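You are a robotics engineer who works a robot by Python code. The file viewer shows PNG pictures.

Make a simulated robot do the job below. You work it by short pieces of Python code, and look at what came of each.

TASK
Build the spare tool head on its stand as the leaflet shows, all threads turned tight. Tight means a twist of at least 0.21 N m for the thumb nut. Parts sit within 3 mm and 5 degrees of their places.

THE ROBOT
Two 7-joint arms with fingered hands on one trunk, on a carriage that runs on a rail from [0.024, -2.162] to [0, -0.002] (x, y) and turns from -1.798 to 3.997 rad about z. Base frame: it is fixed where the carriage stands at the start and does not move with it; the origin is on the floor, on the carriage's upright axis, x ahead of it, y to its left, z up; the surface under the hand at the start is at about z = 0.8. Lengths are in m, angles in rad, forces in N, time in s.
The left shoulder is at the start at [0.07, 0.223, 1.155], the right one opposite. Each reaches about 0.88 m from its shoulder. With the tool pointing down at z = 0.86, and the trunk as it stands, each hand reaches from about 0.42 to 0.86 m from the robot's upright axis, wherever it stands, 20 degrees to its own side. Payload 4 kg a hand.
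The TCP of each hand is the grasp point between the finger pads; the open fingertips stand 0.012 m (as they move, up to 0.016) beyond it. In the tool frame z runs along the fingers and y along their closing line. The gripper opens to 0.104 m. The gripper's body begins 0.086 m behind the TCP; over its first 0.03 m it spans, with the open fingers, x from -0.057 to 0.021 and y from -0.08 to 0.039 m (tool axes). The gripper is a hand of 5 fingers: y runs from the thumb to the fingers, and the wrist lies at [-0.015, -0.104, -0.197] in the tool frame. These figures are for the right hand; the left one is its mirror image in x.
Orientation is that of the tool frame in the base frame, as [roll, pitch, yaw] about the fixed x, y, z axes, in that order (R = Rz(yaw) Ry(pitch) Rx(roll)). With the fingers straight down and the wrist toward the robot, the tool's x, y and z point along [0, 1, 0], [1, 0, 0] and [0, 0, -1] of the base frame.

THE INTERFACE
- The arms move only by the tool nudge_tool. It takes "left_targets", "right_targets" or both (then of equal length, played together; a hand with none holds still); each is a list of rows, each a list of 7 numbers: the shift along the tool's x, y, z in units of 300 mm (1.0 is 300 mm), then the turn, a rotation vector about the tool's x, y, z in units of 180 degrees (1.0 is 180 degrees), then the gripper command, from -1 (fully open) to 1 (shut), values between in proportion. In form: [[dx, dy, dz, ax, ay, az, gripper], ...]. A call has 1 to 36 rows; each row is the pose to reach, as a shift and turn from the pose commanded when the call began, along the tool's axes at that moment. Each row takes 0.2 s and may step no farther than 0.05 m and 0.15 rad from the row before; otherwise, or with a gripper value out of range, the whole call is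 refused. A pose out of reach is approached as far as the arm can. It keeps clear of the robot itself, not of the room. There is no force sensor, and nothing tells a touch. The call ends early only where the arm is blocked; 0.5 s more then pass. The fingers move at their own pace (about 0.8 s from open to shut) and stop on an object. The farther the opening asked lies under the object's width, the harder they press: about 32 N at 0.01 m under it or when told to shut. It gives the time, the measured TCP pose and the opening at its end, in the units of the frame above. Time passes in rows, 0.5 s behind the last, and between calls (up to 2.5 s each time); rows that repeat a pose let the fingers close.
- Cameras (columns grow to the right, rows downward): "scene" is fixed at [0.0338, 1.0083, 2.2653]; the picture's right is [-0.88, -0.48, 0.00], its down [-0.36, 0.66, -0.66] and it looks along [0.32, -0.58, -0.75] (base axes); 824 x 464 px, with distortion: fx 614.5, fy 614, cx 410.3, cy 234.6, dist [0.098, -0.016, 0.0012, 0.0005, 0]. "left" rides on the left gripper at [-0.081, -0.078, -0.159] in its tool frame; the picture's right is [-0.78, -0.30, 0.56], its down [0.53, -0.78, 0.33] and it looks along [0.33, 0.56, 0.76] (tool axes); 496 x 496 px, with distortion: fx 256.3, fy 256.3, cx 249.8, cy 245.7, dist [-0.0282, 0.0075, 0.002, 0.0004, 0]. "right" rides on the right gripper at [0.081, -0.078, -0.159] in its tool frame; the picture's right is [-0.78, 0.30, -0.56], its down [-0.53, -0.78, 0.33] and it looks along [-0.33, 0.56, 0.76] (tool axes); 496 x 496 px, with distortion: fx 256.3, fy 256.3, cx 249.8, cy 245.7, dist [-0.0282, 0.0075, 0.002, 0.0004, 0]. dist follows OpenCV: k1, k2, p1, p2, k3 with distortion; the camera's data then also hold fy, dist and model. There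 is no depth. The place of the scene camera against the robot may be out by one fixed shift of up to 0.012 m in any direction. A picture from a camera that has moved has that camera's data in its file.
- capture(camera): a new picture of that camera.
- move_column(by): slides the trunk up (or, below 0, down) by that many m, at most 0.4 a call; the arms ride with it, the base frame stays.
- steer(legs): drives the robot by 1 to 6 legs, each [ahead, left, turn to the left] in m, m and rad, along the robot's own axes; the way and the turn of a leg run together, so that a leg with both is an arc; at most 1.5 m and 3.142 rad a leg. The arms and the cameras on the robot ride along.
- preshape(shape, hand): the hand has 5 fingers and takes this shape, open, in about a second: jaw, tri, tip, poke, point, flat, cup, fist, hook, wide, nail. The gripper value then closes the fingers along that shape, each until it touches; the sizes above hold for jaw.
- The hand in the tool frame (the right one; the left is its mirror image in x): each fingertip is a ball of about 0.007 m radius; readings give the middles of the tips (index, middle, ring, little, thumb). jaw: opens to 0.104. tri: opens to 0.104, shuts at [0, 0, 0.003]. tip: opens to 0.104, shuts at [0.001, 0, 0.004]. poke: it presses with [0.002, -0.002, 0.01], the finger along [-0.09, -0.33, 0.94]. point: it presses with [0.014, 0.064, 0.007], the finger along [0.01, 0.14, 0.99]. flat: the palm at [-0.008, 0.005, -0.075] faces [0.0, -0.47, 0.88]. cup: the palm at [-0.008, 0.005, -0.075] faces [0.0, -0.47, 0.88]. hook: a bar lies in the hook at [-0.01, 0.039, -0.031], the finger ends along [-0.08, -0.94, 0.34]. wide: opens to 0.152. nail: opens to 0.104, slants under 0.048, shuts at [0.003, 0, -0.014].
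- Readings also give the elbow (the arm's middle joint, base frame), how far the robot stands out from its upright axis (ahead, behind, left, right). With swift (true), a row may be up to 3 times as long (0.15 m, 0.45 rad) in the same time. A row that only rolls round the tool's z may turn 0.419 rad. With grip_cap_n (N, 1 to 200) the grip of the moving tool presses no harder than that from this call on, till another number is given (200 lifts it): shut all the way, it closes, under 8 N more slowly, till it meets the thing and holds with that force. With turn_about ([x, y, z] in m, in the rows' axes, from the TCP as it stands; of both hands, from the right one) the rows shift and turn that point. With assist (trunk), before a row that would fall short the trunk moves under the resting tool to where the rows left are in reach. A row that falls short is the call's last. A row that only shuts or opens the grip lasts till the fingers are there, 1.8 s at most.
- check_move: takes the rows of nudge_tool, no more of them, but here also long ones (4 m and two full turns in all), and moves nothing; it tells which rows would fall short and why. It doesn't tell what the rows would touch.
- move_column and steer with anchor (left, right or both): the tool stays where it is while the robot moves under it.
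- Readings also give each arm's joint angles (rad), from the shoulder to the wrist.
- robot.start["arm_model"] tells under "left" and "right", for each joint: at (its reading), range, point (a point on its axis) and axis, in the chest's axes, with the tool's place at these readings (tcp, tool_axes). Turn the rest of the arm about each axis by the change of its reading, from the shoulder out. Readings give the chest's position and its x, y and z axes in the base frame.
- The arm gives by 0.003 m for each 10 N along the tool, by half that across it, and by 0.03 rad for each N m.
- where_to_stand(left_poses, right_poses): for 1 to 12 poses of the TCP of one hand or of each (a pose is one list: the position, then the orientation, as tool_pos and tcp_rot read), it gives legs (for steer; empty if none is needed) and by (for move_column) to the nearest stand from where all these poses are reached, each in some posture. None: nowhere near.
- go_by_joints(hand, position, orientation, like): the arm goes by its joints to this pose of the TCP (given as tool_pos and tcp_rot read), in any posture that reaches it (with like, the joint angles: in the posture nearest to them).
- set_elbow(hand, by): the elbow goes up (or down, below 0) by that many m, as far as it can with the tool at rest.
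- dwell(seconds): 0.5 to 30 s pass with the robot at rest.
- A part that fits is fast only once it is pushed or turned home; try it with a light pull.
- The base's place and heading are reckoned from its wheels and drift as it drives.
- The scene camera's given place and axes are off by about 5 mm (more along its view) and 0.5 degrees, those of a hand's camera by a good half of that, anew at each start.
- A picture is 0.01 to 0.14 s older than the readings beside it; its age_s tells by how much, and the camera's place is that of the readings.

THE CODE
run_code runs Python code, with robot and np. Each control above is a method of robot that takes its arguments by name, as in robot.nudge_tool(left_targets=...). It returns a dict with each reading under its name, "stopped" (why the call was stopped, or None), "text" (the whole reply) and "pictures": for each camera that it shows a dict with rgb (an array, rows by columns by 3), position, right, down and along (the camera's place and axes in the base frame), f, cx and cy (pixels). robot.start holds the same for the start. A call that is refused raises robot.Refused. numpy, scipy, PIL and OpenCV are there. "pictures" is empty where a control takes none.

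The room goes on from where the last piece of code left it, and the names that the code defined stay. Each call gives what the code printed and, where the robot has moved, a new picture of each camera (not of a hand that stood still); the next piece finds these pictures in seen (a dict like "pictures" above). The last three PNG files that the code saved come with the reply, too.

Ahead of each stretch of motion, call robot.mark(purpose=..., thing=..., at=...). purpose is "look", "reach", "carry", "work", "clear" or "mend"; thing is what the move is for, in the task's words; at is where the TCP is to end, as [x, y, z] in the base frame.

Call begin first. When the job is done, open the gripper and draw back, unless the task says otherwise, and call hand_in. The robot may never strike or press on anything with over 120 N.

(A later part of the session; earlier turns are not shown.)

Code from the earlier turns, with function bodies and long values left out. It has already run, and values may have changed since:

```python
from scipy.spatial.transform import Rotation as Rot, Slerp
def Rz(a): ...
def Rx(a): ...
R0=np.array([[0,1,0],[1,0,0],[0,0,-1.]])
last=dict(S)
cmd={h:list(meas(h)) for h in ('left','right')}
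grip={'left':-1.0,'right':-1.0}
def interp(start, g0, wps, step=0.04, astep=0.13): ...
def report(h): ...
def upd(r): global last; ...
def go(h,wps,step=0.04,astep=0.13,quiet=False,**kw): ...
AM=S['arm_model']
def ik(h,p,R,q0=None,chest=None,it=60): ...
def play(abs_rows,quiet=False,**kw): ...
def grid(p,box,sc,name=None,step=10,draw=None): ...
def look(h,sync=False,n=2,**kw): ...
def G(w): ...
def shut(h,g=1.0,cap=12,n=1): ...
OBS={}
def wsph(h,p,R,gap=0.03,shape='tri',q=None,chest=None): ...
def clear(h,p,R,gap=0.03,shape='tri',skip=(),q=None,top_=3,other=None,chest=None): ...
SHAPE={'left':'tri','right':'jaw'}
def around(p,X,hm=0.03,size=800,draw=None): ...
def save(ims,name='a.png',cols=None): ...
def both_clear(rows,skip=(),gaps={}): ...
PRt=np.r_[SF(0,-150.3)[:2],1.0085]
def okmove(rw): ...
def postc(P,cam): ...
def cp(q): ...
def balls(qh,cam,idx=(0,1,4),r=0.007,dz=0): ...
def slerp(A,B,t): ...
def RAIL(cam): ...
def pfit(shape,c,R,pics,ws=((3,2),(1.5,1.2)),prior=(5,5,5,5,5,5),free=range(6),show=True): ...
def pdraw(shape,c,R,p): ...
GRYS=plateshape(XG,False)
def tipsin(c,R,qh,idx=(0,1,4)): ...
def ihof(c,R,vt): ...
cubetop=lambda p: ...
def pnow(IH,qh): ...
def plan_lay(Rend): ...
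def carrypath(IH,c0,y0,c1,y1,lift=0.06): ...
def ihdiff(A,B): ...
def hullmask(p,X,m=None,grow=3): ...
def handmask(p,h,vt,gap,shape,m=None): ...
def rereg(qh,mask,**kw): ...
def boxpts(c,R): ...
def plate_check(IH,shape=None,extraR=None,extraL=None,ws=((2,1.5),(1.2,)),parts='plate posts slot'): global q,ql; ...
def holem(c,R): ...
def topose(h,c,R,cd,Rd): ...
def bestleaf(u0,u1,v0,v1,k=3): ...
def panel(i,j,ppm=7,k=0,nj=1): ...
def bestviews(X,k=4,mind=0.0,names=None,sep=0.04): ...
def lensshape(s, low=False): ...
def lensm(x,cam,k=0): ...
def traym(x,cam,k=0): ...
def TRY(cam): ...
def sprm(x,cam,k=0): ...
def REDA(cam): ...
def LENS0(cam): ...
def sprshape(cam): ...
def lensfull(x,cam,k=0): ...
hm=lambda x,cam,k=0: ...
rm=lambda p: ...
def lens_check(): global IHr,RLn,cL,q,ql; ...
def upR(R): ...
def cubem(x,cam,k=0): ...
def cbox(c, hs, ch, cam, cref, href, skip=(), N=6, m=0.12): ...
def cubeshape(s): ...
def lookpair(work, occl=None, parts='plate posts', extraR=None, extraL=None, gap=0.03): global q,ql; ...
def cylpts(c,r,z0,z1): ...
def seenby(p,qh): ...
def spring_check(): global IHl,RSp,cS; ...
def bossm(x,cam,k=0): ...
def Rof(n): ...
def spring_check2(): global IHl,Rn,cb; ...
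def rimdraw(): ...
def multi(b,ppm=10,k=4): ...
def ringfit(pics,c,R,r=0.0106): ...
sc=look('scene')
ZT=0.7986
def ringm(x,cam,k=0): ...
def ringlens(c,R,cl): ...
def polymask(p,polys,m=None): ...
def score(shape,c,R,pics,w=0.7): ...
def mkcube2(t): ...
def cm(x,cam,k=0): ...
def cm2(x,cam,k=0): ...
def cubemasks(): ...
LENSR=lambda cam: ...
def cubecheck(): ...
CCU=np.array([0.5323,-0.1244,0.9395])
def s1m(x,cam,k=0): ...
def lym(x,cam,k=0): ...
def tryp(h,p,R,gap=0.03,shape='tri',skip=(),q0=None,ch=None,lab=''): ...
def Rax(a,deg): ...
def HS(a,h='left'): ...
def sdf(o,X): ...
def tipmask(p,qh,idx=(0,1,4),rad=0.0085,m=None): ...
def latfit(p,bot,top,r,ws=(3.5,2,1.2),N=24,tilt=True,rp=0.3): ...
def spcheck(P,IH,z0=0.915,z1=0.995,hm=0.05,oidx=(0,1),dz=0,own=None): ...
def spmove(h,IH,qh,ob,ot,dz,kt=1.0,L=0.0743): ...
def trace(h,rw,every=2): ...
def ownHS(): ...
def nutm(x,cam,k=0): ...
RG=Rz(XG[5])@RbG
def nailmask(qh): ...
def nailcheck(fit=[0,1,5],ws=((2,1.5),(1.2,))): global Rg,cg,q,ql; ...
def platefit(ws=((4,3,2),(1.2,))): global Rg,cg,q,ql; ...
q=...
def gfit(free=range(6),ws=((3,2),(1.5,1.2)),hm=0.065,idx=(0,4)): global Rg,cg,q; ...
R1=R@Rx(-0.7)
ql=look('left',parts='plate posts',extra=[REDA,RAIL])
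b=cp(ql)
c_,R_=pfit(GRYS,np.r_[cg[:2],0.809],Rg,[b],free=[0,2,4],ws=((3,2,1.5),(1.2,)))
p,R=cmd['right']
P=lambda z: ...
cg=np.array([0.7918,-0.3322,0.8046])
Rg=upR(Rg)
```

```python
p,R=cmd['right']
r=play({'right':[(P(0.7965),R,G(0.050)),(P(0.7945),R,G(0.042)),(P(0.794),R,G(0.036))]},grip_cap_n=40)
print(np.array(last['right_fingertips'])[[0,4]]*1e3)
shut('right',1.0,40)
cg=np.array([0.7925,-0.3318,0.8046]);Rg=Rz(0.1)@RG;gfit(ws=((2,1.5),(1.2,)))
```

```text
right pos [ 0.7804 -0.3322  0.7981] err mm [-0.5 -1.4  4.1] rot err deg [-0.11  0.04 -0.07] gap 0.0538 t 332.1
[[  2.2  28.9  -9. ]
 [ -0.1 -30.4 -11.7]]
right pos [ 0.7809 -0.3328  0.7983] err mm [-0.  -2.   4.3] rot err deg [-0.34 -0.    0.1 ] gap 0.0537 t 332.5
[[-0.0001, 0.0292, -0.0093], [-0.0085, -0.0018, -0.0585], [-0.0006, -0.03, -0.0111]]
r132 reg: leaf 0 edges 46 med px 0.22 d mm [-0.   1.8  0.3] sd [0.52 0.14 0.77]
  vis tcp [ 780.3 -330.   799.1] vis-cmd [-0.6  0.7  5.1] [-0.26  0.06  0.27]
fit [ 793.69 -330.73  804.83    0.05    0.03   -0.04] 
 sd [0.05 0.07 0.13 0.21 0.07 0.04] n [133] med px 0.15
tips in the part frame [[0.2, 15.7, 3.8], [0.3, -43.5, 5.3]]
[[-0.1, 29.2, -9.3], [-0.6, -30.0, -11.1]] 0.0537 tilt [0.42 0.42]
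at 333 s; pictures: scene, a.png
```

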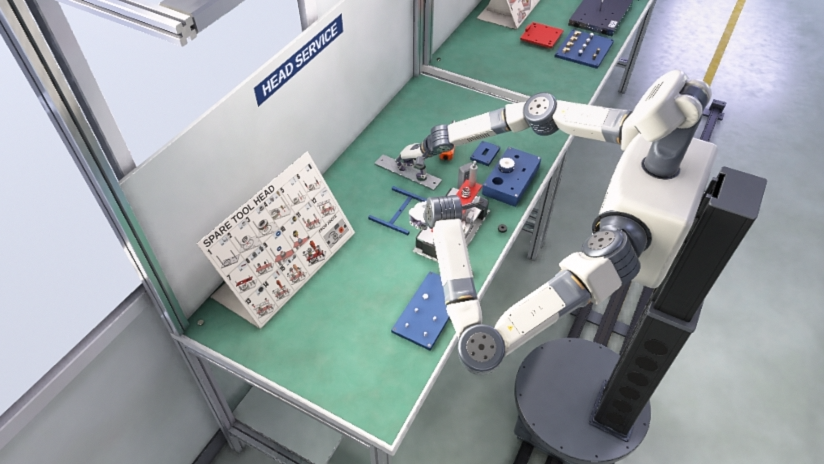

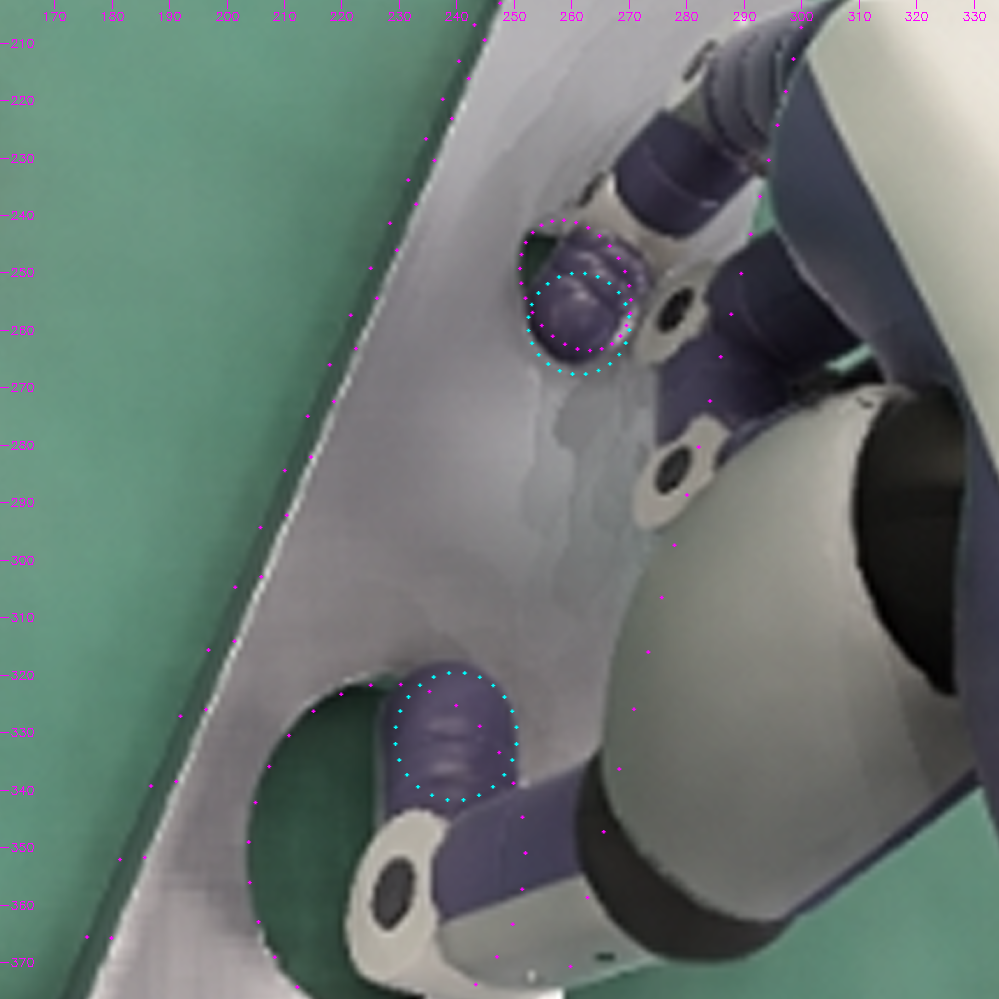

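```python
p,R=cmd['right'];xy=p[:2]+(Rg@np.array([0,-0.0003,0]))[:2];P=lambda z:np.r_[xy,z]
r=play({'right':[(P(0.800),R,G(0.057)),(P(0.8035),R,G(0.057)),(P(0.8035),R,G(0.057)),(P(0.8015),R,G(0.0535)),(P(0.7985),R,G(0.0495)),(P(0.798),R,G(0.0495))]},grip_cap_n=20)
gfit(ws=((2,1.5),(1.2,)))
```

```text
right pos [ 0.7809 -0.3335  0.8019] err mm [ 0.3 -2.7  3.9] rot err deg [-0.12 -0.13 -0.02] gap 0.0543 t 334.2
r133 reg: leaf 0 edges 44 med px 0.22 d mm [0.4 1.5 0.3] sd [0.59 0.15 0.91]
  vis tcp [ 779.5 -332.   801.6] vis-cmd [-1.2 -1.2  3.6] [-0.25  0.   -0.2 ]
fit [ 793.28 -331.84  803.43   -0.07   -0.05    0.02] 
 sd [0.05 0.06 0.12 0.21 0.07 0.04] n [139] med px 0.16
tips in the part frame [[0.1, 16.2, 6.7], [1.4, -44.2, 9.2]]
[[1.0, 30.0, -8.3], [-0.6, -30.4, -11.0]] 0.0543 tilt [0.59 0.56]
at 334 s; pictures: scene, right, a.png
```

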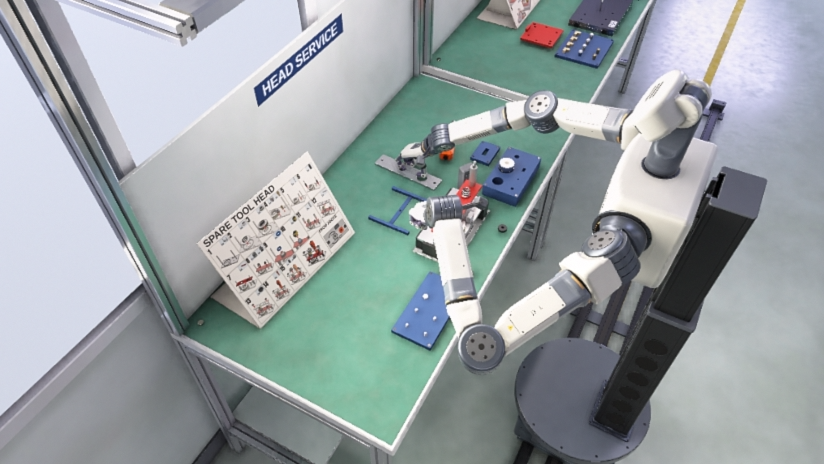

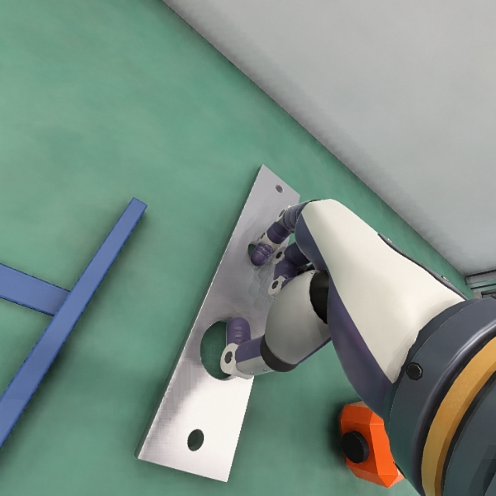

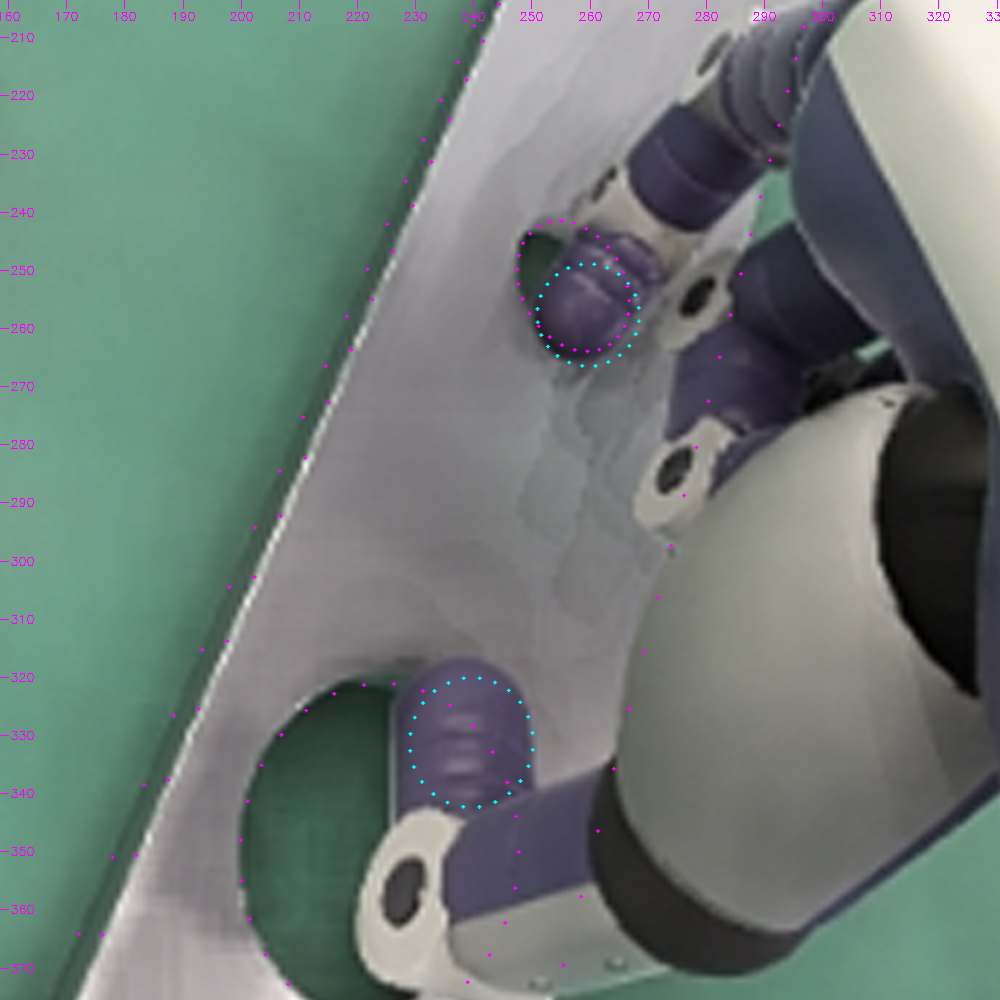

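```python
print(OBS['railR'],OBS['railL'],OBS['ctrl'])
# refit the plate's thickness and top from wide views of its present place
cg0=np.array([0.7935,-0.3315,0.8046]);Rg0=upR(Rg)
F=cg0+Rg0@[0,0.1205,0];print(F,np.degrees(np.arctan2(Rg0[1,1],Rg0[0,1])))
q0=np.array(last['right_joint angles'])
for al_,pull in((27,0),(27,0.012),(27,0.025)):
    d=np.array([np.cos(np.radians(-al_)),np.sin(np.radians(-al_)),0]);N=np.array([0,-0.228,0]);N[0]=F[0]-0.241*d[0]-pull
    a=N+d*0.023;a[2]=0.807;b=N+d*0.1083;b[2]=0.8135
    print(al_,pull,N.round(3))
    tryp('right',a,Rz(-al_)@R0,0.045,'tip',('table','grey','railR'),q0,lab=' end');tryp('right',b,Rz(-al_)@R0,0.055,'tip',('table','grey','railR'),q0,lab=' holes')
```

```text
('b', array([ 0.7285, -0.2374]), array([0.0715, 0.0046]), 0.798, 0.81, 0.6) ('b', array([ 0.7268, -0.088 ]), array([0.0715, 0.0046]), 0.798, 0.81, 0.6) ('c', array([ 0.59, -0.36]), 0.028, 0.799, 0.89)
[ 0.9138 -0.3382  0.8046] -3.17097001317797
27 0 [ 0.699 -0.228  0.   ]
 end err 0.0 q [1.45, 0.08, -2.17, 0.89, 1.11, -0.95, 1.68] margin 0.4 [(7.4, 'postR', 'forearm'), (23.4, 'silR', 'forearm'), (40.5, 'cube', 'wrist')]
 holes err 86.2 q [1.3, -0.12, -2.21, 0.19, 1.51, -0.8, 1.11] margin 0.15 [(11.3, 'postR', 'forearm'), (28.9, 'silR', 'forearm'), (82.8, 'spring', 'forearm')]
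27 0.012 [ 0.687 -0.228  0.   ]
 end err 0.0 q [1.46, 0.1, -2.17, 0.98, 1.07, -0.97, 1.74] margin 0.39 [(5.2, 'postR', 'forearm'), (22.3, 'silR', 'forearm'), (32.3, 'cube', 'wrist')]
 holes err 0.1 q [1.31, -0.08, -2.07, 0.27, 1.33, -0.83, 1.17] margin 0.24 [(12.0, 'postR', 'forearm'), (29.6, 'silR', 'forearm'), (82.2, 'spring', 'forearm')]
27 0.025 [ 0.674 -0.228  0.   ]
 end err 0.0 q [1.48, 0.13, -2.18, 1.06, 1.04, -1.0, 1.8] margin 0.39 [(4.3, 'postR', 'forearm'), (16.5, 'silR', 'forearm'), (24.5, 'cube', 'wrist')]
 holes err 0.0 q [1.37, 0.02, -2.12, 0.53, 1.26, -0.86, 1.36] margin 0.42 [(21.6, 'postR', 'forearm'), (35.1, 'silR', 'forearm'), (87.6, 'spring', 'forearm')]
at 334 s; pictures: none, as the robot has not moved
```

```python
def ikfix(h,p,R,q0,j,val,chest=None):
    rg=AM[h]['range'];old=list(rg[j]);rg[j]=[val-0.031,val+0.031]
    try: qq=np.array(q0,float);qq[j]=val;return ik(h,p,R,qq,chest,200)
    finally: rg[j]=old
ch0=np.array(last['chest position']);print(ch0,last['robot x, y, heading'],last['trunk travel left (down, up)'])
al_=27.5;d=np.array([np.cos(np.radians(-al_)),np.sin(np.radians(-al_)),0])
for pull in(0.012,0.025):
  N=np.array([F[0]-0.241*d[0]-pull,-0.223,0]);a=N+d*0.023;a[2]=0.807;b=N+d*0.1083;b[2]=0.8145;a0=cg0+Rg0@[0,-0.0974,0];a0[2]=0.794
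  for hd,dz in((0,0),(0,0.04),(15,0.03),(25,0.06)):
    ch=(ch0+[0,0,dz],Rz(hd));o=[]
    for nm,p_,ps in(('start',a0,-3),('end',a,-al_),('holes',b,-al_)):
        for j3 in(-2.1,-2.45):
            qq,e=ikfix('right',p_,Rz(ps)@R0,[1.5,0.2,-2.1,1.0,1.1,-0.9,1.6],2,j3,ch)
            c_=clear('right',p_,Rz(ps)@R0,0.045,'tip',('table','grey','railR','ctrl'),None,1)
            X,r_,nm_=wsph('right',p_,Rz(ps)@R0,0.045,'tip',qq,ch);k=[i for i,n in enumerate(nm_) if n=='forearm']
            fc=min((sdf(OBS[n],X[k])-r_[k]).min() for n in('postR','silR','cube'))
            o.append('%s j3 %.2f e%.0f q4 %.2f fore %.0f hand %.0f'%(nm,j3,e*1e3,qq[3],fc*1e3,c_[0][0]))
    print(pull,hd,dz,' | '.join(o))
```

```text
[ 0.0007 -0.1519  1.2176] [0.0032, -0.1497, -0.0] [-0.712, 0.228]
0.012 0 0 start j3 -2.10 e0 q4 1.19 fore 42 hand 9 | start j3 -2.45 e0 q4 1.19 fore 41 hand 9 | end j3 -2.10 e0 q4 0.95 fore 4 hand 29 | end j3 -2.45 e0 q4 0.95 fore 18 hand 29 | holes j3 -2.10 e1 q4 0.12 fore 8 hand 92 | holes j3 -2.45 e1 q4 0.12 fore 8 hand 92
0.012 0 0.04 start j3 -2.10 e0 q4 1.08 fore 41 hand 9 | start j3 -2.45 e0 q4 1.08 fore 40 hand 9 | end j3 -2.10 e0 q4 0.82 fore 7 hand 29 | end j3 -2.45 e0 q4 0.82 fore 19 hand 29 | holes j3 -2.10 e19 q4 0.36 fore 25 hand 92 | holes j3 -2.45 e23 q4 0.36 fore 28 hand 92
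0.012 15 0.03 start j3 -2.10 e0 q4 1.40 fore 47 hand 9 | start j3 -2.45 e0 q4 1.40 fore 46 hand 9 | end j3 -2.10 e0 q4 1.24 fore 15 hand 29 | end j3 -2.45 e0 q4 1.24 fore 30 hand 29 | holes j3 -2.10 e0 q4 0.86 fore 52 hand 92 | holes j3 -2.45 e0 q4 0.86 fore 60 hand 92
0.012 25 0.06 start j3 -2.10 e0 q4 1.46 fore 48 hand 9 | start j3 -2.45 e0 q4 1.46 fore 47 hand 9 | end j3 -2.10 e0 q4 1.34 fore 24 hand 29 | end j3 -2.45 e0 q4 1.34 fore 37 hand 29 | holes j3 -2.10 e0 q4 1.02 fore 65 hand 92 | holes j3 -2.45 e0 q4 1.02 fore 72 hand 92
0.025 0 0 start j3 -2.10 e0 q4 1.19 fore 42 hand 9 | start j3 -2.45 e0 q4 1.19 fore 41 hand 9 | end j3 -2.10 e0 q4 1.03 fore 2 hand 21 | end j3 -2.45 e0 q4 1.03 fore 17 hand 21 | holes j3 -2.10 e0 q4 0.49 fore 19 hand 80 | holes j3 -2.45 e0 q4 0.49 fore 25 hand 80
0.025 0 0.04 start j3 -2.10 e0 q4 1.08 fore 41 hand 9 | start j3 -2.45 e0 q4 1.08 fore 40 hand 9 | end j3 -2.10 e0 q4 0.92 fore 6 hand 21 | end j3 -2.45 e0 q4 0.92 fore 19 hand 21 | holes j3 -2.10 e2 q4 0.12 fore 13 hand 80 | holes j3 -2.45 e2 q4 0.12 fore 13 hand 80
0.025 15 0.03 start j3 -2.10 e0 q4 1.40 fore 47 hand 9 | start j3 -2.45 e0 q4 1.40 fore 46 hand 9 | end j3 -2.10 e0 q4 1.30 fore 11 hand 21 | end j3 -2.45 e0 q4 1.30 fore 26 hand 21 | holes j3 -2.10 e0 q4 0.96 fore 47 hand 80 | holes j3 -2.45 e0 q4 0.96 fore 54 hand 80
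0.025 25 0.06 start j3 -2.10 e0 q4 1.46 fore 48 hand 9 | start j3 -2.45 e0 q4 1.46 fore 47 hand 9 | end j3 -2.10 e0 q4 1.40 fore 19 hand 21 | end j3 -2.45 e0 q4 1.40 fore 30 hand 21 | holes j3 -2.10 e0 q4 1.10 fore 58 hand 80 | holes j3 -2.45 e0 q4 1.10 fore 66 hand 80
at 334 s; pictures: none, as the robot has not moved
```

```python
p,R=cmd['right'];Rt=Rg0@Rz(90)@R0
a0=cg0+Rg0@np.array([0,-0.0984+0.0005,0]);a0[2]=0.8065;a0=a0+[0.0005,0.001,0]
rr=[(p+[0,0,0.005],R,G(0.058))]+interp((p+[0,0,0.005],R),G(0.058),[(p+[0,0,0.02],R,G(0.058),0.008),(a0+[0,0,0.012],Rt,G(0.054),0.03),(a0,Rt,G(0.054),0.012)])
both_clear({'right':rr},skip=('table','grey'))
robot.mark(purpose='mend',thing='grey top plate',at=a0.tolist())
r=play({'right':rr});print(last['right_joint angles'],last['right_elbow'])
r=upd(robot.set_elbow(hand='right',by=0.05));print(r['text'][:300]);print(last['right_joint angles'],last['right_elbow']);report('right')
cg,Rg=cg0.copy(),Rg0.copy()
def efit2(ws=((2,1.5),(1.2,)),free=range(6)):
    global q,cg,Rg
    q=look('right',stand=False,extra=[RAIL])
    cg,Rg=pfit(GRYS,cg,Rg,[nailmask(q)],free=free,ws=ws,prior=(4,4,2,1,1,2));tipsin(cg,Rg,q,(0,4));print((q['tips'][[0,4]]*1e3).round(1).tolist(),last['right_finger_gap'],'tilt',np.degrees(Rg[2,:2]).round(2))
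    save([around(q,q['vt'][0],0.07,1000,draw=[(balls(q,q['position'],(0,4)),(0,255,255)),pdraw(GRYS,cg,Rg,q)])],'a.png')
efit2(((3,2),(1.2,)))
```

```text
rows {'right': 7} [(18.9, 'right', 'battery', 'cuff', 6), (19.5, 'right', 'silR', 'wrist', 6), (19.7, 'right', 'ctrl', 'cuff', 6), (25.0, 'right', 'postR', 'wrist', 6), (76.5, 'right', 'railR', 'thumb', 2)] {'right': np.float64(0.0001)} {'right': [1.5, 0.4, -2.2, 1.2, 0.9, -0.6, 1.4]}
right pos [ 0.6944 -0.3276  0.8063] err mm [-1.8 -2.5 -0.2] rot err deg [-0.24 -0.14 -0.1 ] gap 0.0543 t 336.1
[1.475, 0.459, -2.11, 1.243, 0.897, -0.689, 1.382] [0.3844, -0.5117, 1.1762]
time_s: 337.3
left_tool_pos: [0.5029, 0.0563, 1.0357]
left_tcp_rot: [3.141, 0.0, 0.839]
left_finger_gap: 0.0418
left_shape: tri
left_fingertips: [[-0.0091, 0.0276, 0.0039], [0.0084, 0.0291, 0.0039], [0.0251, -0.0061, -0.0551], [0.0353, -0.0079, -0.0624], [0.0001, -0.0286, 0.0036]]
left_joint angles:
[1.644, 0.319, -2.482, 1.239, 1.011, -0.506, 1.606] [0.3963, -0.4689, 1.2226]
right pos [ 0.6957 -0.327   0.8058] err mm [-0.5 -1.9 -0.7] rot err deg [-0.23 -0.08 -0.1 ] gap 0.0543 t 337.3
r134 reg: leaf 0 edges 70 med px 0.07 d mm [ 0.3  1.1 -1.3] sd [0.12 0.15 0.22]
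  vis tcp [ 695.1 -326.5  805.4] vis-cmd [-1.1 -1.5 -1.1] [-0.2   0.07 -0.26]
fit [ 795.14 -331.59  803.51    0.03   -0.02    0.01] 
 sd [0.18 0.11 0.24 0.24 0.09 0.04] n [164] med px 0.11
tips in the part frame [[1.0, -65.9, 10.7], [0.6, -135.2, 12.7]]
[[-0.3, 34.2, -8.7], [-0.2, -35.1, -10.5]] 0.0543 tilt [-0.16  0.13]
at 337 s; pictures: scene, right, a.png
```

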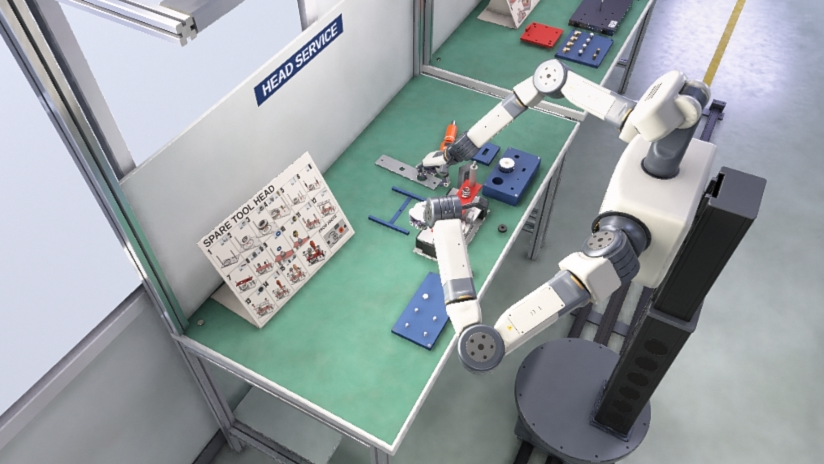

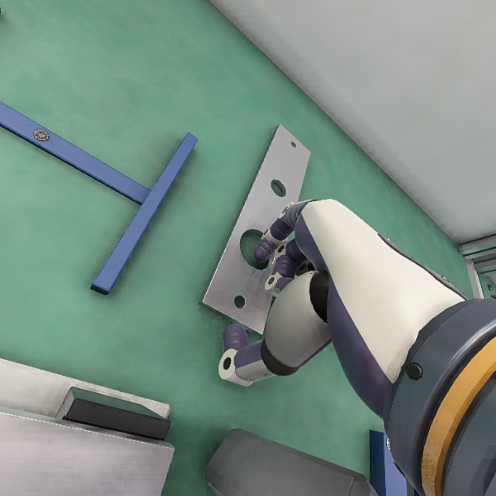

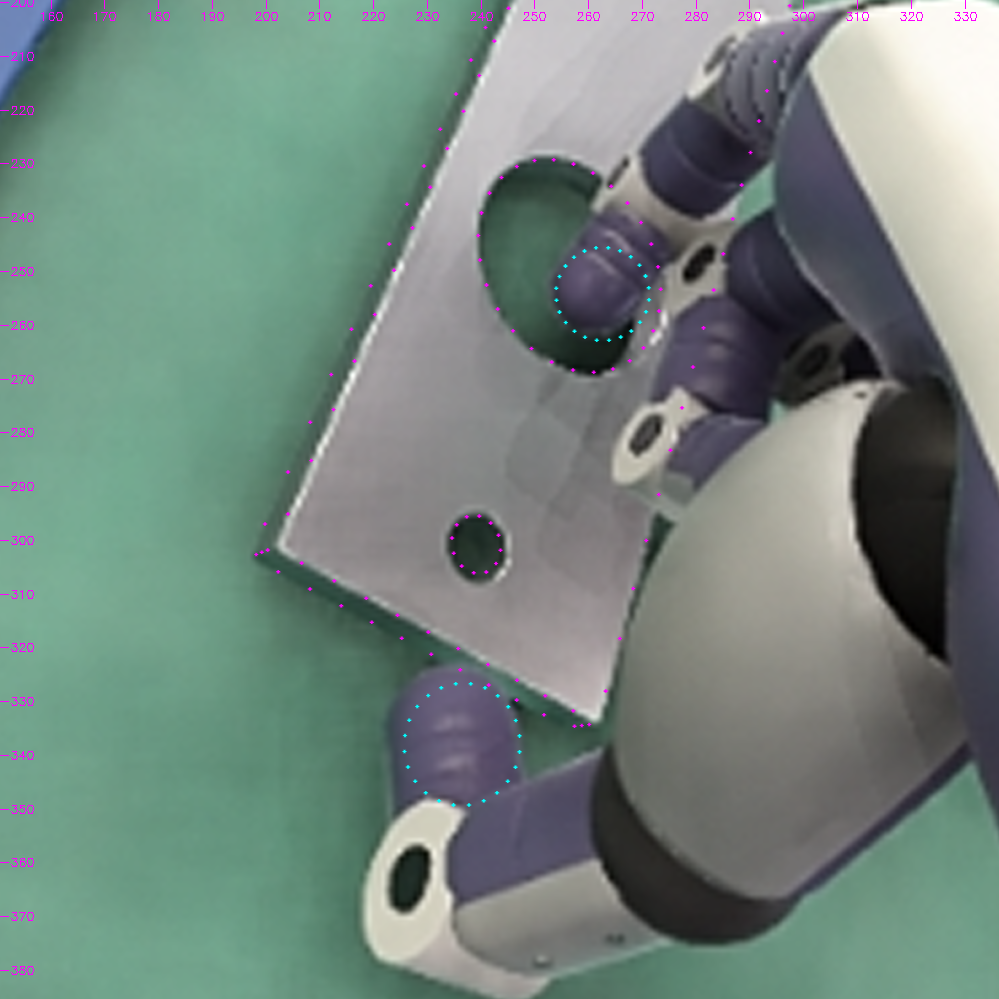

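```python
p,R=cmd['right'];xy=p[:2]+(Rg@np.array([-0.0007,0.0008,0]))[:2];P=lambda z:np.r_[xy,z]
r=go('right',[(P(0.803),R,G(0.054),0.004),(P(0.7958),R,G(0.054),0.0025)])
efit2()
r=play({'right':[(P(0.7948),R,G(0.0503)),(P(0.7937),R,G(0.0465))]},grip_cap_n=16)
print(np.array(last['right_fingertips'])[[0,4]]*1e3)
shut('right',1.0,16)
efit2()
```

```text
right pos [ 0.6965 -0.3269  0.7988] err mm [-0.6 -2.5  3. ] rot err deg [-0.3  -0.19 -0.1 ] gap 0.0539 t 338.6
r135 reg: leaf 0 edges 69 med px 0.15 d mm [ 0.5  1.6 -0.8] sd [0.12 0.14 0.21]
  vis tcp [ 696.9 -325.   797.4] vis-cmd [-0.2 -0.6  1.6] [-0.26 -0.15 -0.15]
fit [ 795.16 -331.46  803.63   -0.01    0.     -0.01] 
 sd [0.19 0.12 0.25 0.24 0.1  0.05] n [160] med px 0.12
tips in the part frame [[-0.9, -65.4, 5.2], [-1.4, -133.1, 5.6]]
[[-0.1, 33.1, -11.1], [0.3, -34.6, -11.5]] 0.0539 tilt [-0.15  0.19]
right pos [ 0.6959 -0.3276  0.7939] err mm [-1.2 -3.2  0.2] rot err deg [-0.4   0.05 -0.16] gap 0.0415 t 339.9
[[  1.1  27.2 -14. ]
 [  0.9 -29.2 -14.1]]
right pos [ 0.696  -0.3275  0.7938] err mm [-1.1 -3.1  0.1] rot err deg [-0.29 -0.07 -0.16] gap 0.0411 t 340.8
[[0.0022, 0.0266, -0.0143], [-0.0089, -0.0034, -0.0574], [0.0013, -0.0278, -0.014]]
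r136 reg: leaf 0 edges 69 med px 0.18 d mm [ 1.1  1.7 -1.3] sd [0.11 0.14 0.21]
  vis tcp [ 696.4 -325.2  793.4] vis-cmd [-0.7 -0.7 -0.3] [-0.32  0.07 -0.18]
fit [ 795.75 -331.36  803.9    -0.01   -0.02    0.  ] 
 sd [0.21 0.12 0.25 0.23 0.09 0.04] n [155] med px 0.13
tips in the part frame [[-2.5, -72.9, 3.8], [-1.4, -127.3, 3.7]]
[[2.2, 26.6, -14.3], [1.3, -27.8, -14.0]] 0.0411 tilt [-0.11  0.09]
at 341 s; pictures: scene, right, a.png
```

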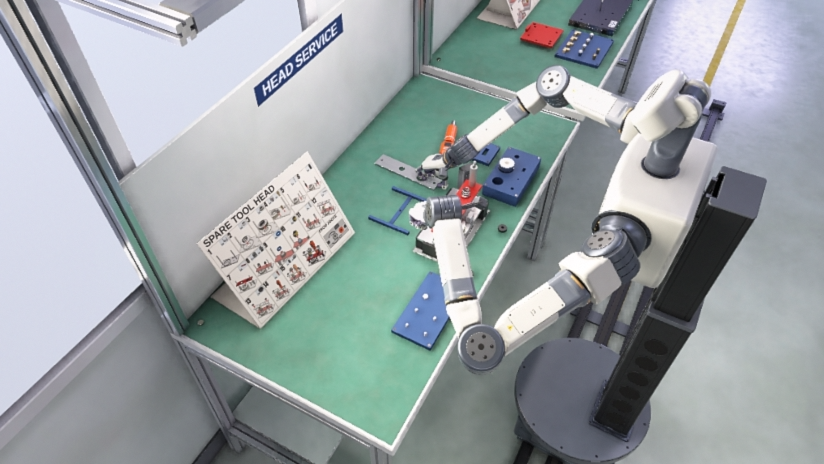

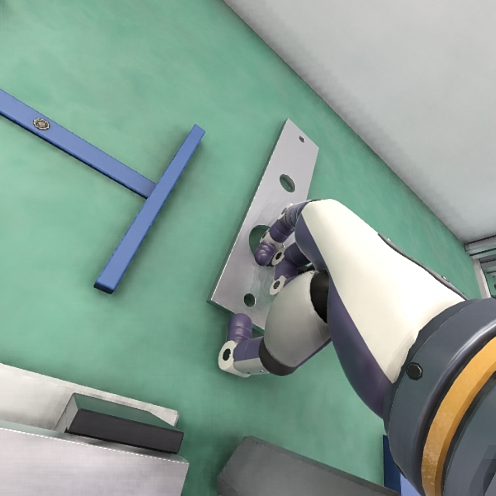

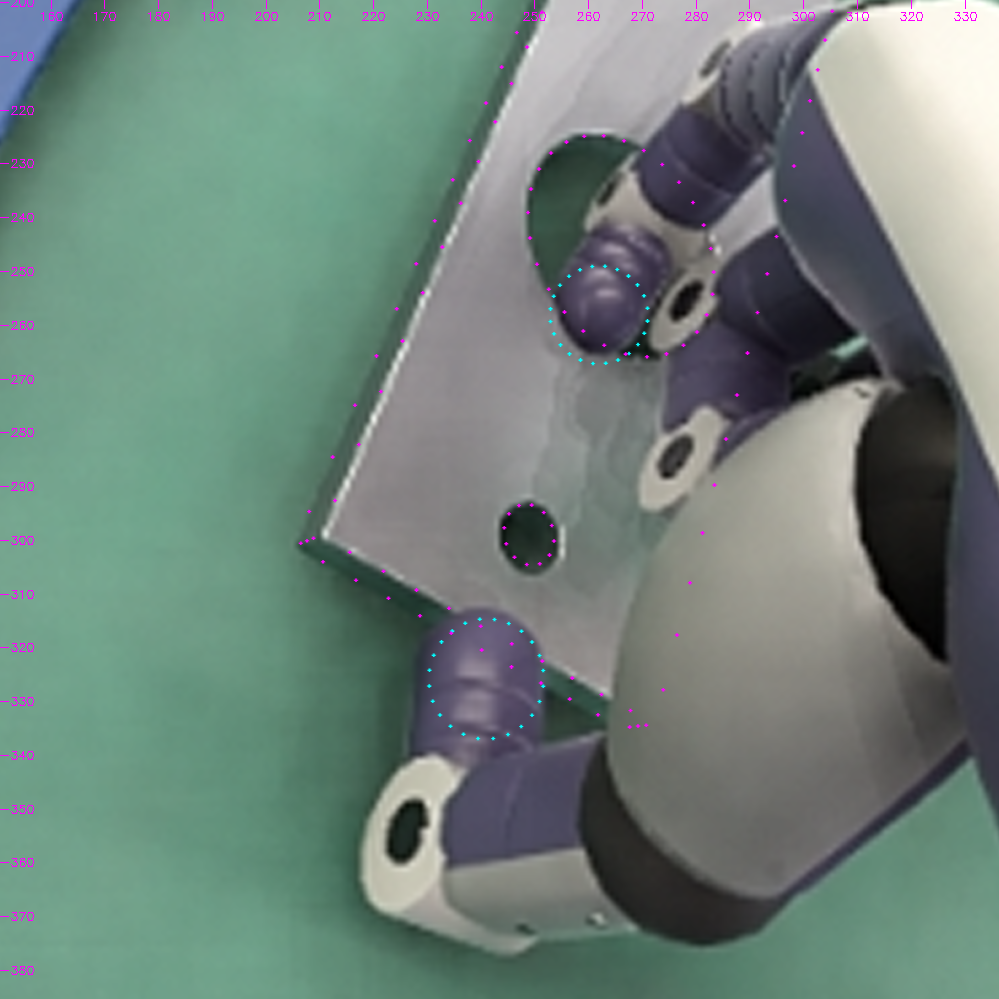

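```python
Rg0=upR(Rg);cg0=np.array([cg[0]-0.001,cg[1],0.8046]);Fb=cg0+Rg0@[0,0.1205,0];Fb[2]=ZT
pE,RE=[a.copy() for a in cmd['right']];IHg=ihof(cg,Rg,q['vt'])
def swing(pitch,yaw=0,pull=0):
    dR=Rz(yaw)@Rax(Rg0[:,0],-pitch);ax=Rz(yaw)@Rg0[:,1]
    return Fb-ax*pull+dR@(pE-Fb),dR@RE
print(swing(5.8)[0]-pE)
robot.mark(purpose='carry',thing='grey top plate',at=swing(5.8)[0].tolist())
r=play({'right':[swing(a)+(1,) for a in(0.4,0.9,1.5,2.2,3,3.9,4.8,5.8)]})
q=look('right',stand=False,extra=[RAIL]);cg,Rg=pnow(IHg,q);efit2(((3,2),(1.2,)));print(last['right_joint angles'])
print('underside over table: near %.1f far %.1f'%tuple(((cg+Rg@[0,s*0.1205,-0.0058])[2]-ZT)*1e3 for s in(-1,1)))
```

```text
[ 0.0006 -0.      0.0221]
right pos [ 0.6972 -0.3272  0.8149] err mm [-0.5 -2.8 -0.9] rot err deg [-0.38 -0.13 -0.1 ] gap 0.0412 t 342.7
r137 reg: leaf 0 edges 69 med px 0.21 d mm [ 0.1  1.3 -1.4] sd [0.15 0.16 0.2 ]
  vis tcp [ 696.9 -325.1  814.2] vis-cmd [-0.8 -0.6 -1.6] [-0.33 -0.05 -0.12]
r138 reg: leaf 0 edges 69 med px 0.19 d mm [ 0.1  1.4 -1.4] sd [0.15 0.16 0.2 ]
  vis tcp [ 696.9 -325.   814.2] vis-cmd [-0.8 -0.6 -1.6] [-0.33 -0.05 -0.11]
fit [ 797.21 -331.31  814.47   -0.02   -0.02    0.02] 
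 sd [0.17 0.12 0.26 0.23 0.09 0.05] n [154] med px 0.1
tips in the part frame [[-2.7, -72.1, 4.6], [-1.6, -127.7, 5.0]]
[[2.3, 27.8, -14.2], [1.3, -27.8, -14.0]] 0.0412 tilt [-0.13 -5.15]
[1.51, 0.422, -2.124, 1.162, 1.169, -0.7, 1.162]
underside over table: near 20.9 far -0.7
at 343 s; pictures: scene, right, a.png
```

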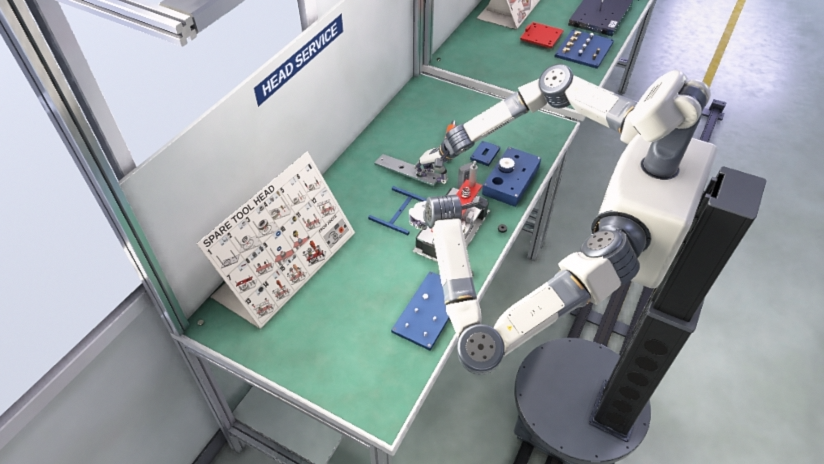

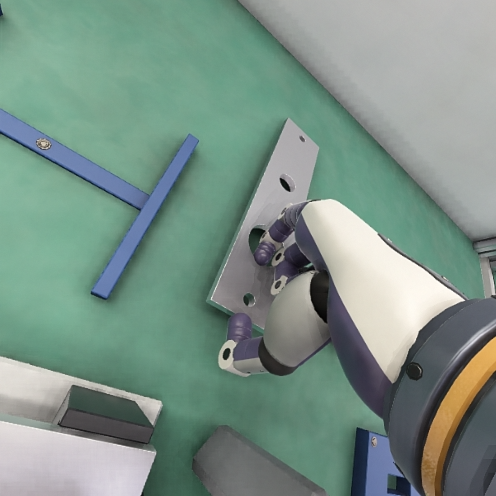

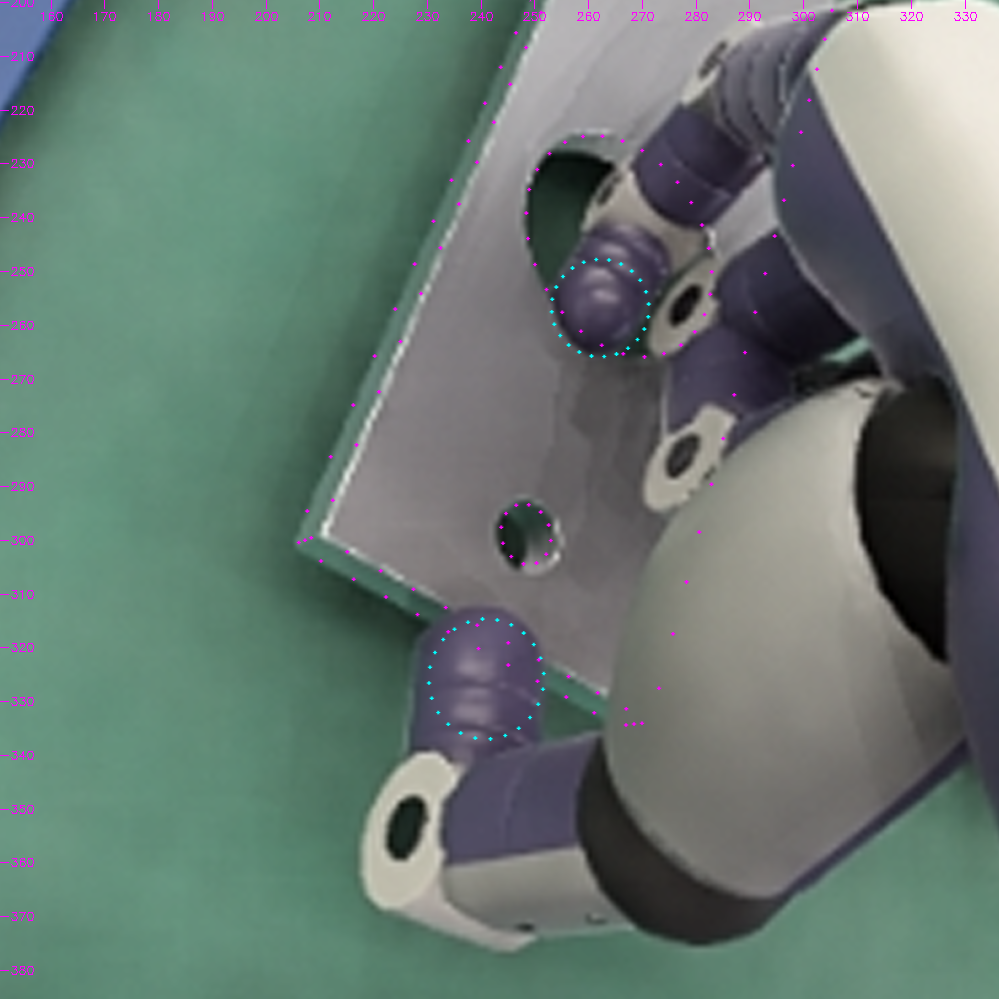

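```python
qn=np.array(last['right_joint angles'])
for yaw,pull in((-22,0.01),(-24,0.01),(-24,0.02),(-26,0.015)):
    o=[]
    for pit in(6.3,4.2):
        p_,R_=swing(pit,yaw,pull)
        for j3 in(-1.95,-2.15):
            qq,e=ikfix('right',p_,R_,qn,2,j3);X,r_,nm_=wsph('right',p_,R_,0.045,'tip',qq)
            o.append([round(float((sdf(OBS[n],X)-r_).min())*1e3) for n in('postR','silR','cube')])
    ax=Rz(yaw)@Rg0[:,1];F2=Fb-ax*pull;N=F2-ax*0.241;lat=Rz(yaw)@Rg0[:,0];cor=F2+lat*0.027
    hgt=lambda s:11.4*((N+ax*s)[1]-cor[1])/(-0.242-cor[1])
    xl=(N-lat*0.027);s=(-0.242-xl[1])/ax[1]
    b=N+ax*0.1083;b[2]=0.815;qq,e=ik('right',b,Rz(yaw-3.2)@R0,qn)
    print(yaw,pull,'N',(N*1e3).round(),'left edge crosses rail at s=%.0f x=%.0f'%(s*1e3,(xl+ax*s)[0]*1e3),'underside at holes %.1f %.1f'%(hgt(0.082),hgt(0.135)),o,'holes q4 %.2f'%qq[3])
```

```text
-22 0.01 N [ 688. -231.  799.] left edge crosses rail at s=83 x=775 underside at holes 9.1 6.8 [[18, 35, 63], [25, 41, 63], [7, 24, 52], [14, 31, 52]] holes q4 0.35
-24 0.01 N [ 692. -223.  799.] left edge crosses rail at s=93 x=788 underside at holes 9.6 7.2 [[20, 35, 60], [26, 42, 60], [9, 25, 48], [16, 32, 48]] holes q4 0.12
-24 0.02 N [ 684. -218.  799.] left edge crosses rail at s=103 x=788 underside at holes 10.0 7.5 [[17, 34, 51], [25, 42, 51], [7, 24, 39], [15, 32, 39]] holes q4 0.40
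-26 0.015 N [ 692. -213.  799.] left edge crosses rail at s=107 x=799 underside at holes 10.3 7.6 [[22, 37, 53], [29, 44, 53], [13, 27, 42], [20, 34, 42]] holes q4 0.12
at 343 s; pictures: none, as the robot has not moved
```

```python
YW,PU=-23.5,0.025
ts=[0.04,0.12,0.23,0.35,0.47,0.59,0.71,0.83,0.93,1.0]
rr=[swing(5.8+0.8*min(1,t*3),YW*t,PU*t)+(1,) for t in ts]
both_clear({'right':rr},gaps={'right':0.045},skip=('table','grey','railR'))
if okmove({'right':rr}):
    robot.mark(purpose='carry',thing='grey top plate',at=rr[-1][0].tolist())
    r=play({'right':rr})
    q=look('right',stand=False,extra=[RAIL]);cg,Rg=pnow(IHg,q);efit2(((3,2),(1.2,)));print(last['right_joint angles'])
    print('underside over table: near %.1f far %.1f'%tuple(((cg+Rg@[0,s*0.1205,-0.0058])[2]-ZT)*1e3 for s in(-1,1)))
```

```text
rows {'right': 10} [(18.0, 'right', 'postR', 'forearm', 6), (22.6, 'right', 'silR', 'wrist', 4), (36.4, 'right', 'stand', 'thumb', 3), (38.9, 'right', 'battery', 'cuff', 0), (39.4, 'right', 'ctrl', 'cuff', 0), (48.9, 'right', 'cube', 'wrist', 9), (58.3, 'right', 'spring', 'wrist', 7)] {'right': np.float64(0.0001)} {'right': [1.5, 0.1, -2.1, 1.0, 1.2, -1.0, 1.6]}
every row is in reach
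right pos [ 0.6979 -0.2297  0.8177] err mm [-1.5 -2.  -1.1] rot err deg [-0.07  0.32  0.02] gap 0.0404 t 345.1
r139 reg: leaf 0 edges 72 med px 0.19 d mm [0.5 1.4 0.9] sd [0.19 0.18 0.16]
  vis tcp [ 697.3 -228.3  819.5] vis-cmd [-2.1 -0.6  0.7] [-0.04  0.35 -0.05]
r140 reg: leaf 0 edges 71 med px 0.2 d mm [0.5 1.3 0.9] sd [0.19 0.18 0.16]
  vis tcp [ 697.3 -228.4  819.5] vis-cmd [-2.1 -0.6  0.7] [-0.04  0.34 -0.04]
fit [ 785.92 -273.34  818.25   -0.09    0.02    0.03] 
 sd [0.12 0.17 0.26 0.22 0.13 0.05] n [155] med px 0.12
tips in the part frame [[-1.1, -71.3, 4.2], [-1.3, -127.6, 4.5]]
[[0.7, 27.4, -14.0], [0.8, -28.9, -13.6]] 0.0404 tilt [-0.08 -6.17]
[1.44, 0.145, -2.011, 0.969, 1.136, -1.045, 1.573]
underside over table: near 26.9 far 0.9
at 345 s; pictures: scene, right, a.png
```

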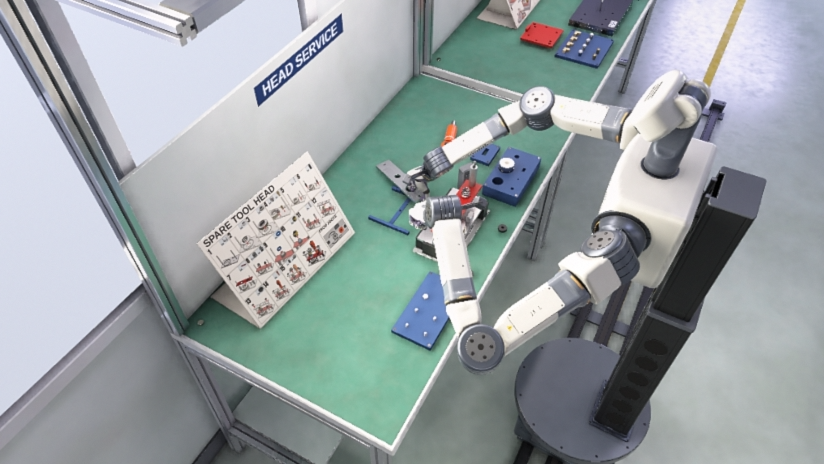

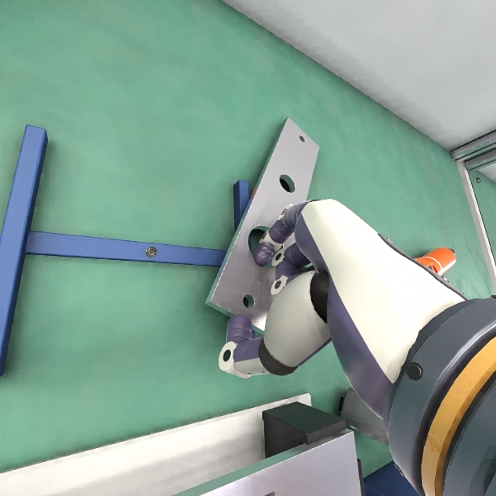

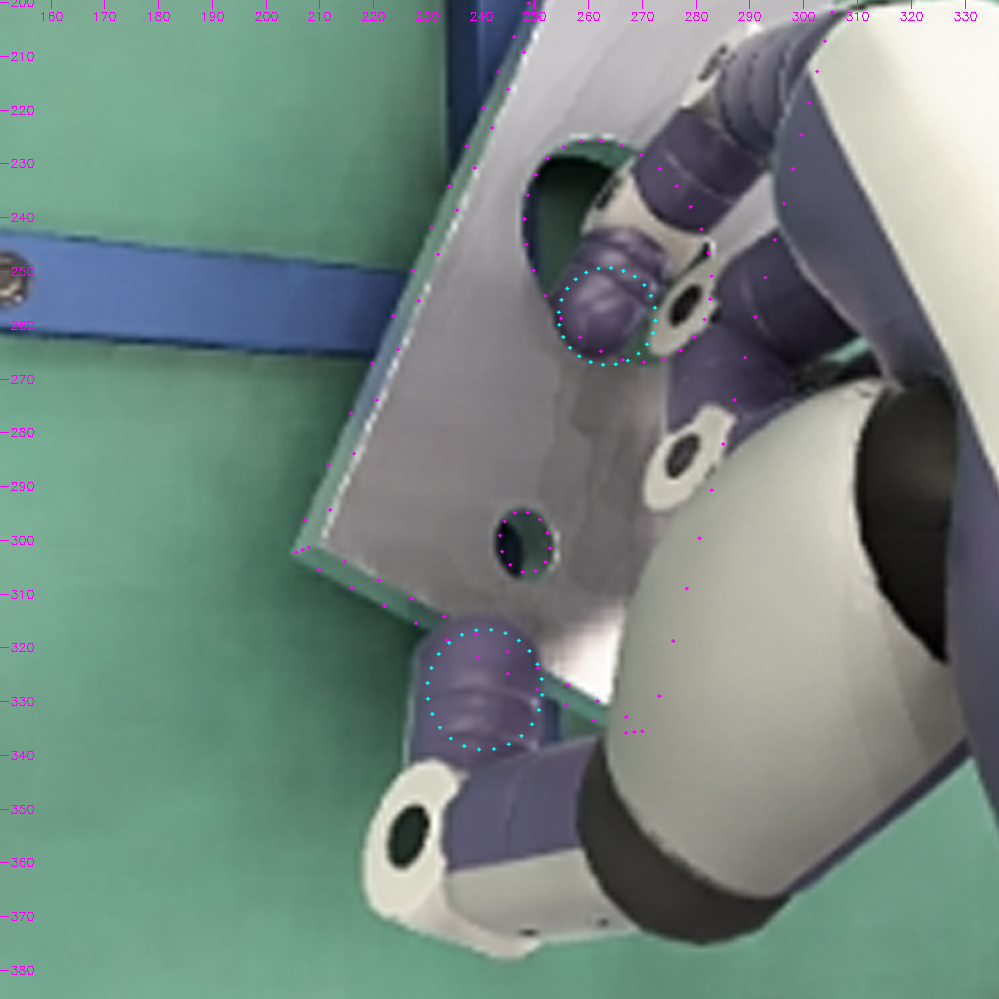

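```python
IHg=ihof(cg,Rg,q['vt']);TH=0.0058
cor=cg+Rg@[0.0271,0.1205,-TH];yr=-0.2374-0.0046+0.0002;sl=np.arctan2(0.0114,yr-cor[1]);print(cor,np.degrees(sl))
n=np.array([0,-np.sin(sl),np.cos(sl)]);dR=Rot.from_rotvec(np.cross(Rg[:,2],n)).as_matrix()
Rrest=dR@Rg;crest=np.r_[cor[:2],ZT]+dR@(cg-cor);print(crest,np.degrees(Rrest[2,:2]))
qn=np.array(last['right_joint angles'])
for f in(0.4,0.7,1.0):
    Rm=slerp(Rg,Rrest,f);cm_=np.r_[cor[:2],ZT+0.0005*(1-f)]+Rm@Rg.T@(cg-cor)
    p_,R_=topose('right',cg,Rg,cm_,Rm)
    for j3 in(-2.0,-2.3):
        qq,e=ikfix('right',p_,R_,qn,2,j3);X,r_,nm_=wsph('right',p_,R_,0.045,'tip',qq)
        print(f,j3,p_.round(4),[round(float((sdf(OBS[n_],X)-r_).min())*1e3) for n_ in('postR','silR','cube')])
ql=look('left',parts='plate posts',extra=[REDA]);sc=look('scene')
save([grid(ql,(280,0,440,120),6,step=0,draw=[(postc(PRt,ql['position']),(0,255,255))]),grid(sc,(410,100,540,220),6,step=0)],'a.png')
```

```text
[ 0.8803 -0.351   0.7995] 5.960161617255329
[ 0.7851 -0.2733  0.8126] [-5.2935 -2.7019]
0.4 -2.0 [ 0.6992 -0.2274  0.814 ] [11, 29, 43]
0.4 -2.3 [ 0.6992 -0.2274  0.814 ] [23, 35, 43]
0.7 -2.0 [ 0.6992 -0.2271  0.8107] [6, 21, 39]
0.7 -2.3 [ 0.6992 -0.2271  0.8107] [17, 27, 39]
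1.0 -2.0 [ 0.6993 -0.2267  0.8074] [0, 13, 36]
1.0 -2.3 [ 0.6993 -0.2267  0.8074] [12, 20, 36]
Traceback (most recent call last):
  File "code269", line 12, in <module>
    ql=look('left',parts='plate posts',extra=[REDA]);sc=look('scene')
  File "code25", line 39, in look
    cnt[h]+=1;name={'left':'l','right':'r','scene':'sc'}[h]+str(cnt[h]);snap(h,name,n if h!='scene' else 5)
                                                                        ~~~~^^^^^^^^^^^^^^^^^^^^^^^^^^^^^^^
  File "code118", line 14, in snap
    p['tool']=meas(cam); p['cmd']=(cmd[cam][0].copy(),cmd[cam][1].copy()); p['hand']=cam; p['tips']=np.array(last[cam+'_fingertips'])
              ~~~~^^^^^
  File "code118", line 4, in meas
    return BASE['R']@np.array(r[h+'_tool_pos'],float)+BASE['t'],BASE['R']@Rm(r[h+'_tcp_rot'])
                                                                          ~~^^^^^^^^^^^^^^^^^
TypeError: 'numpy.ndarray' object is not callable
at 345 s; pictures: none, as the robot has not moved
```

```python
Rm=lambda e: Rot.from_euler('xyz',e).as_matrix()
print(cmd,grip,SHAPE)
```

```text
{'left': [array([0.503, 0.056, 1.036]), array([[ 0.6691,  0.7431, -0.    ],
       [ 0.7431, -0.6691,  0.    ],
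       [ 0.    , -0.    , -1.    ]])], 'right': [array([ 0.6994, -0.2278,  0.8188]), array([[ 0.4489,  0.8877, -0.1024],
       [ 0.8936, -0.4459,  0.0522],
       [ 0.0007, -0.1149, -0.9934]])]} {'left': 0.19230769230769218, 'right': 1} {'left': 'tri', 'right': 'tip'}
at 345 s; pictures: none, as the robot has not moved
```

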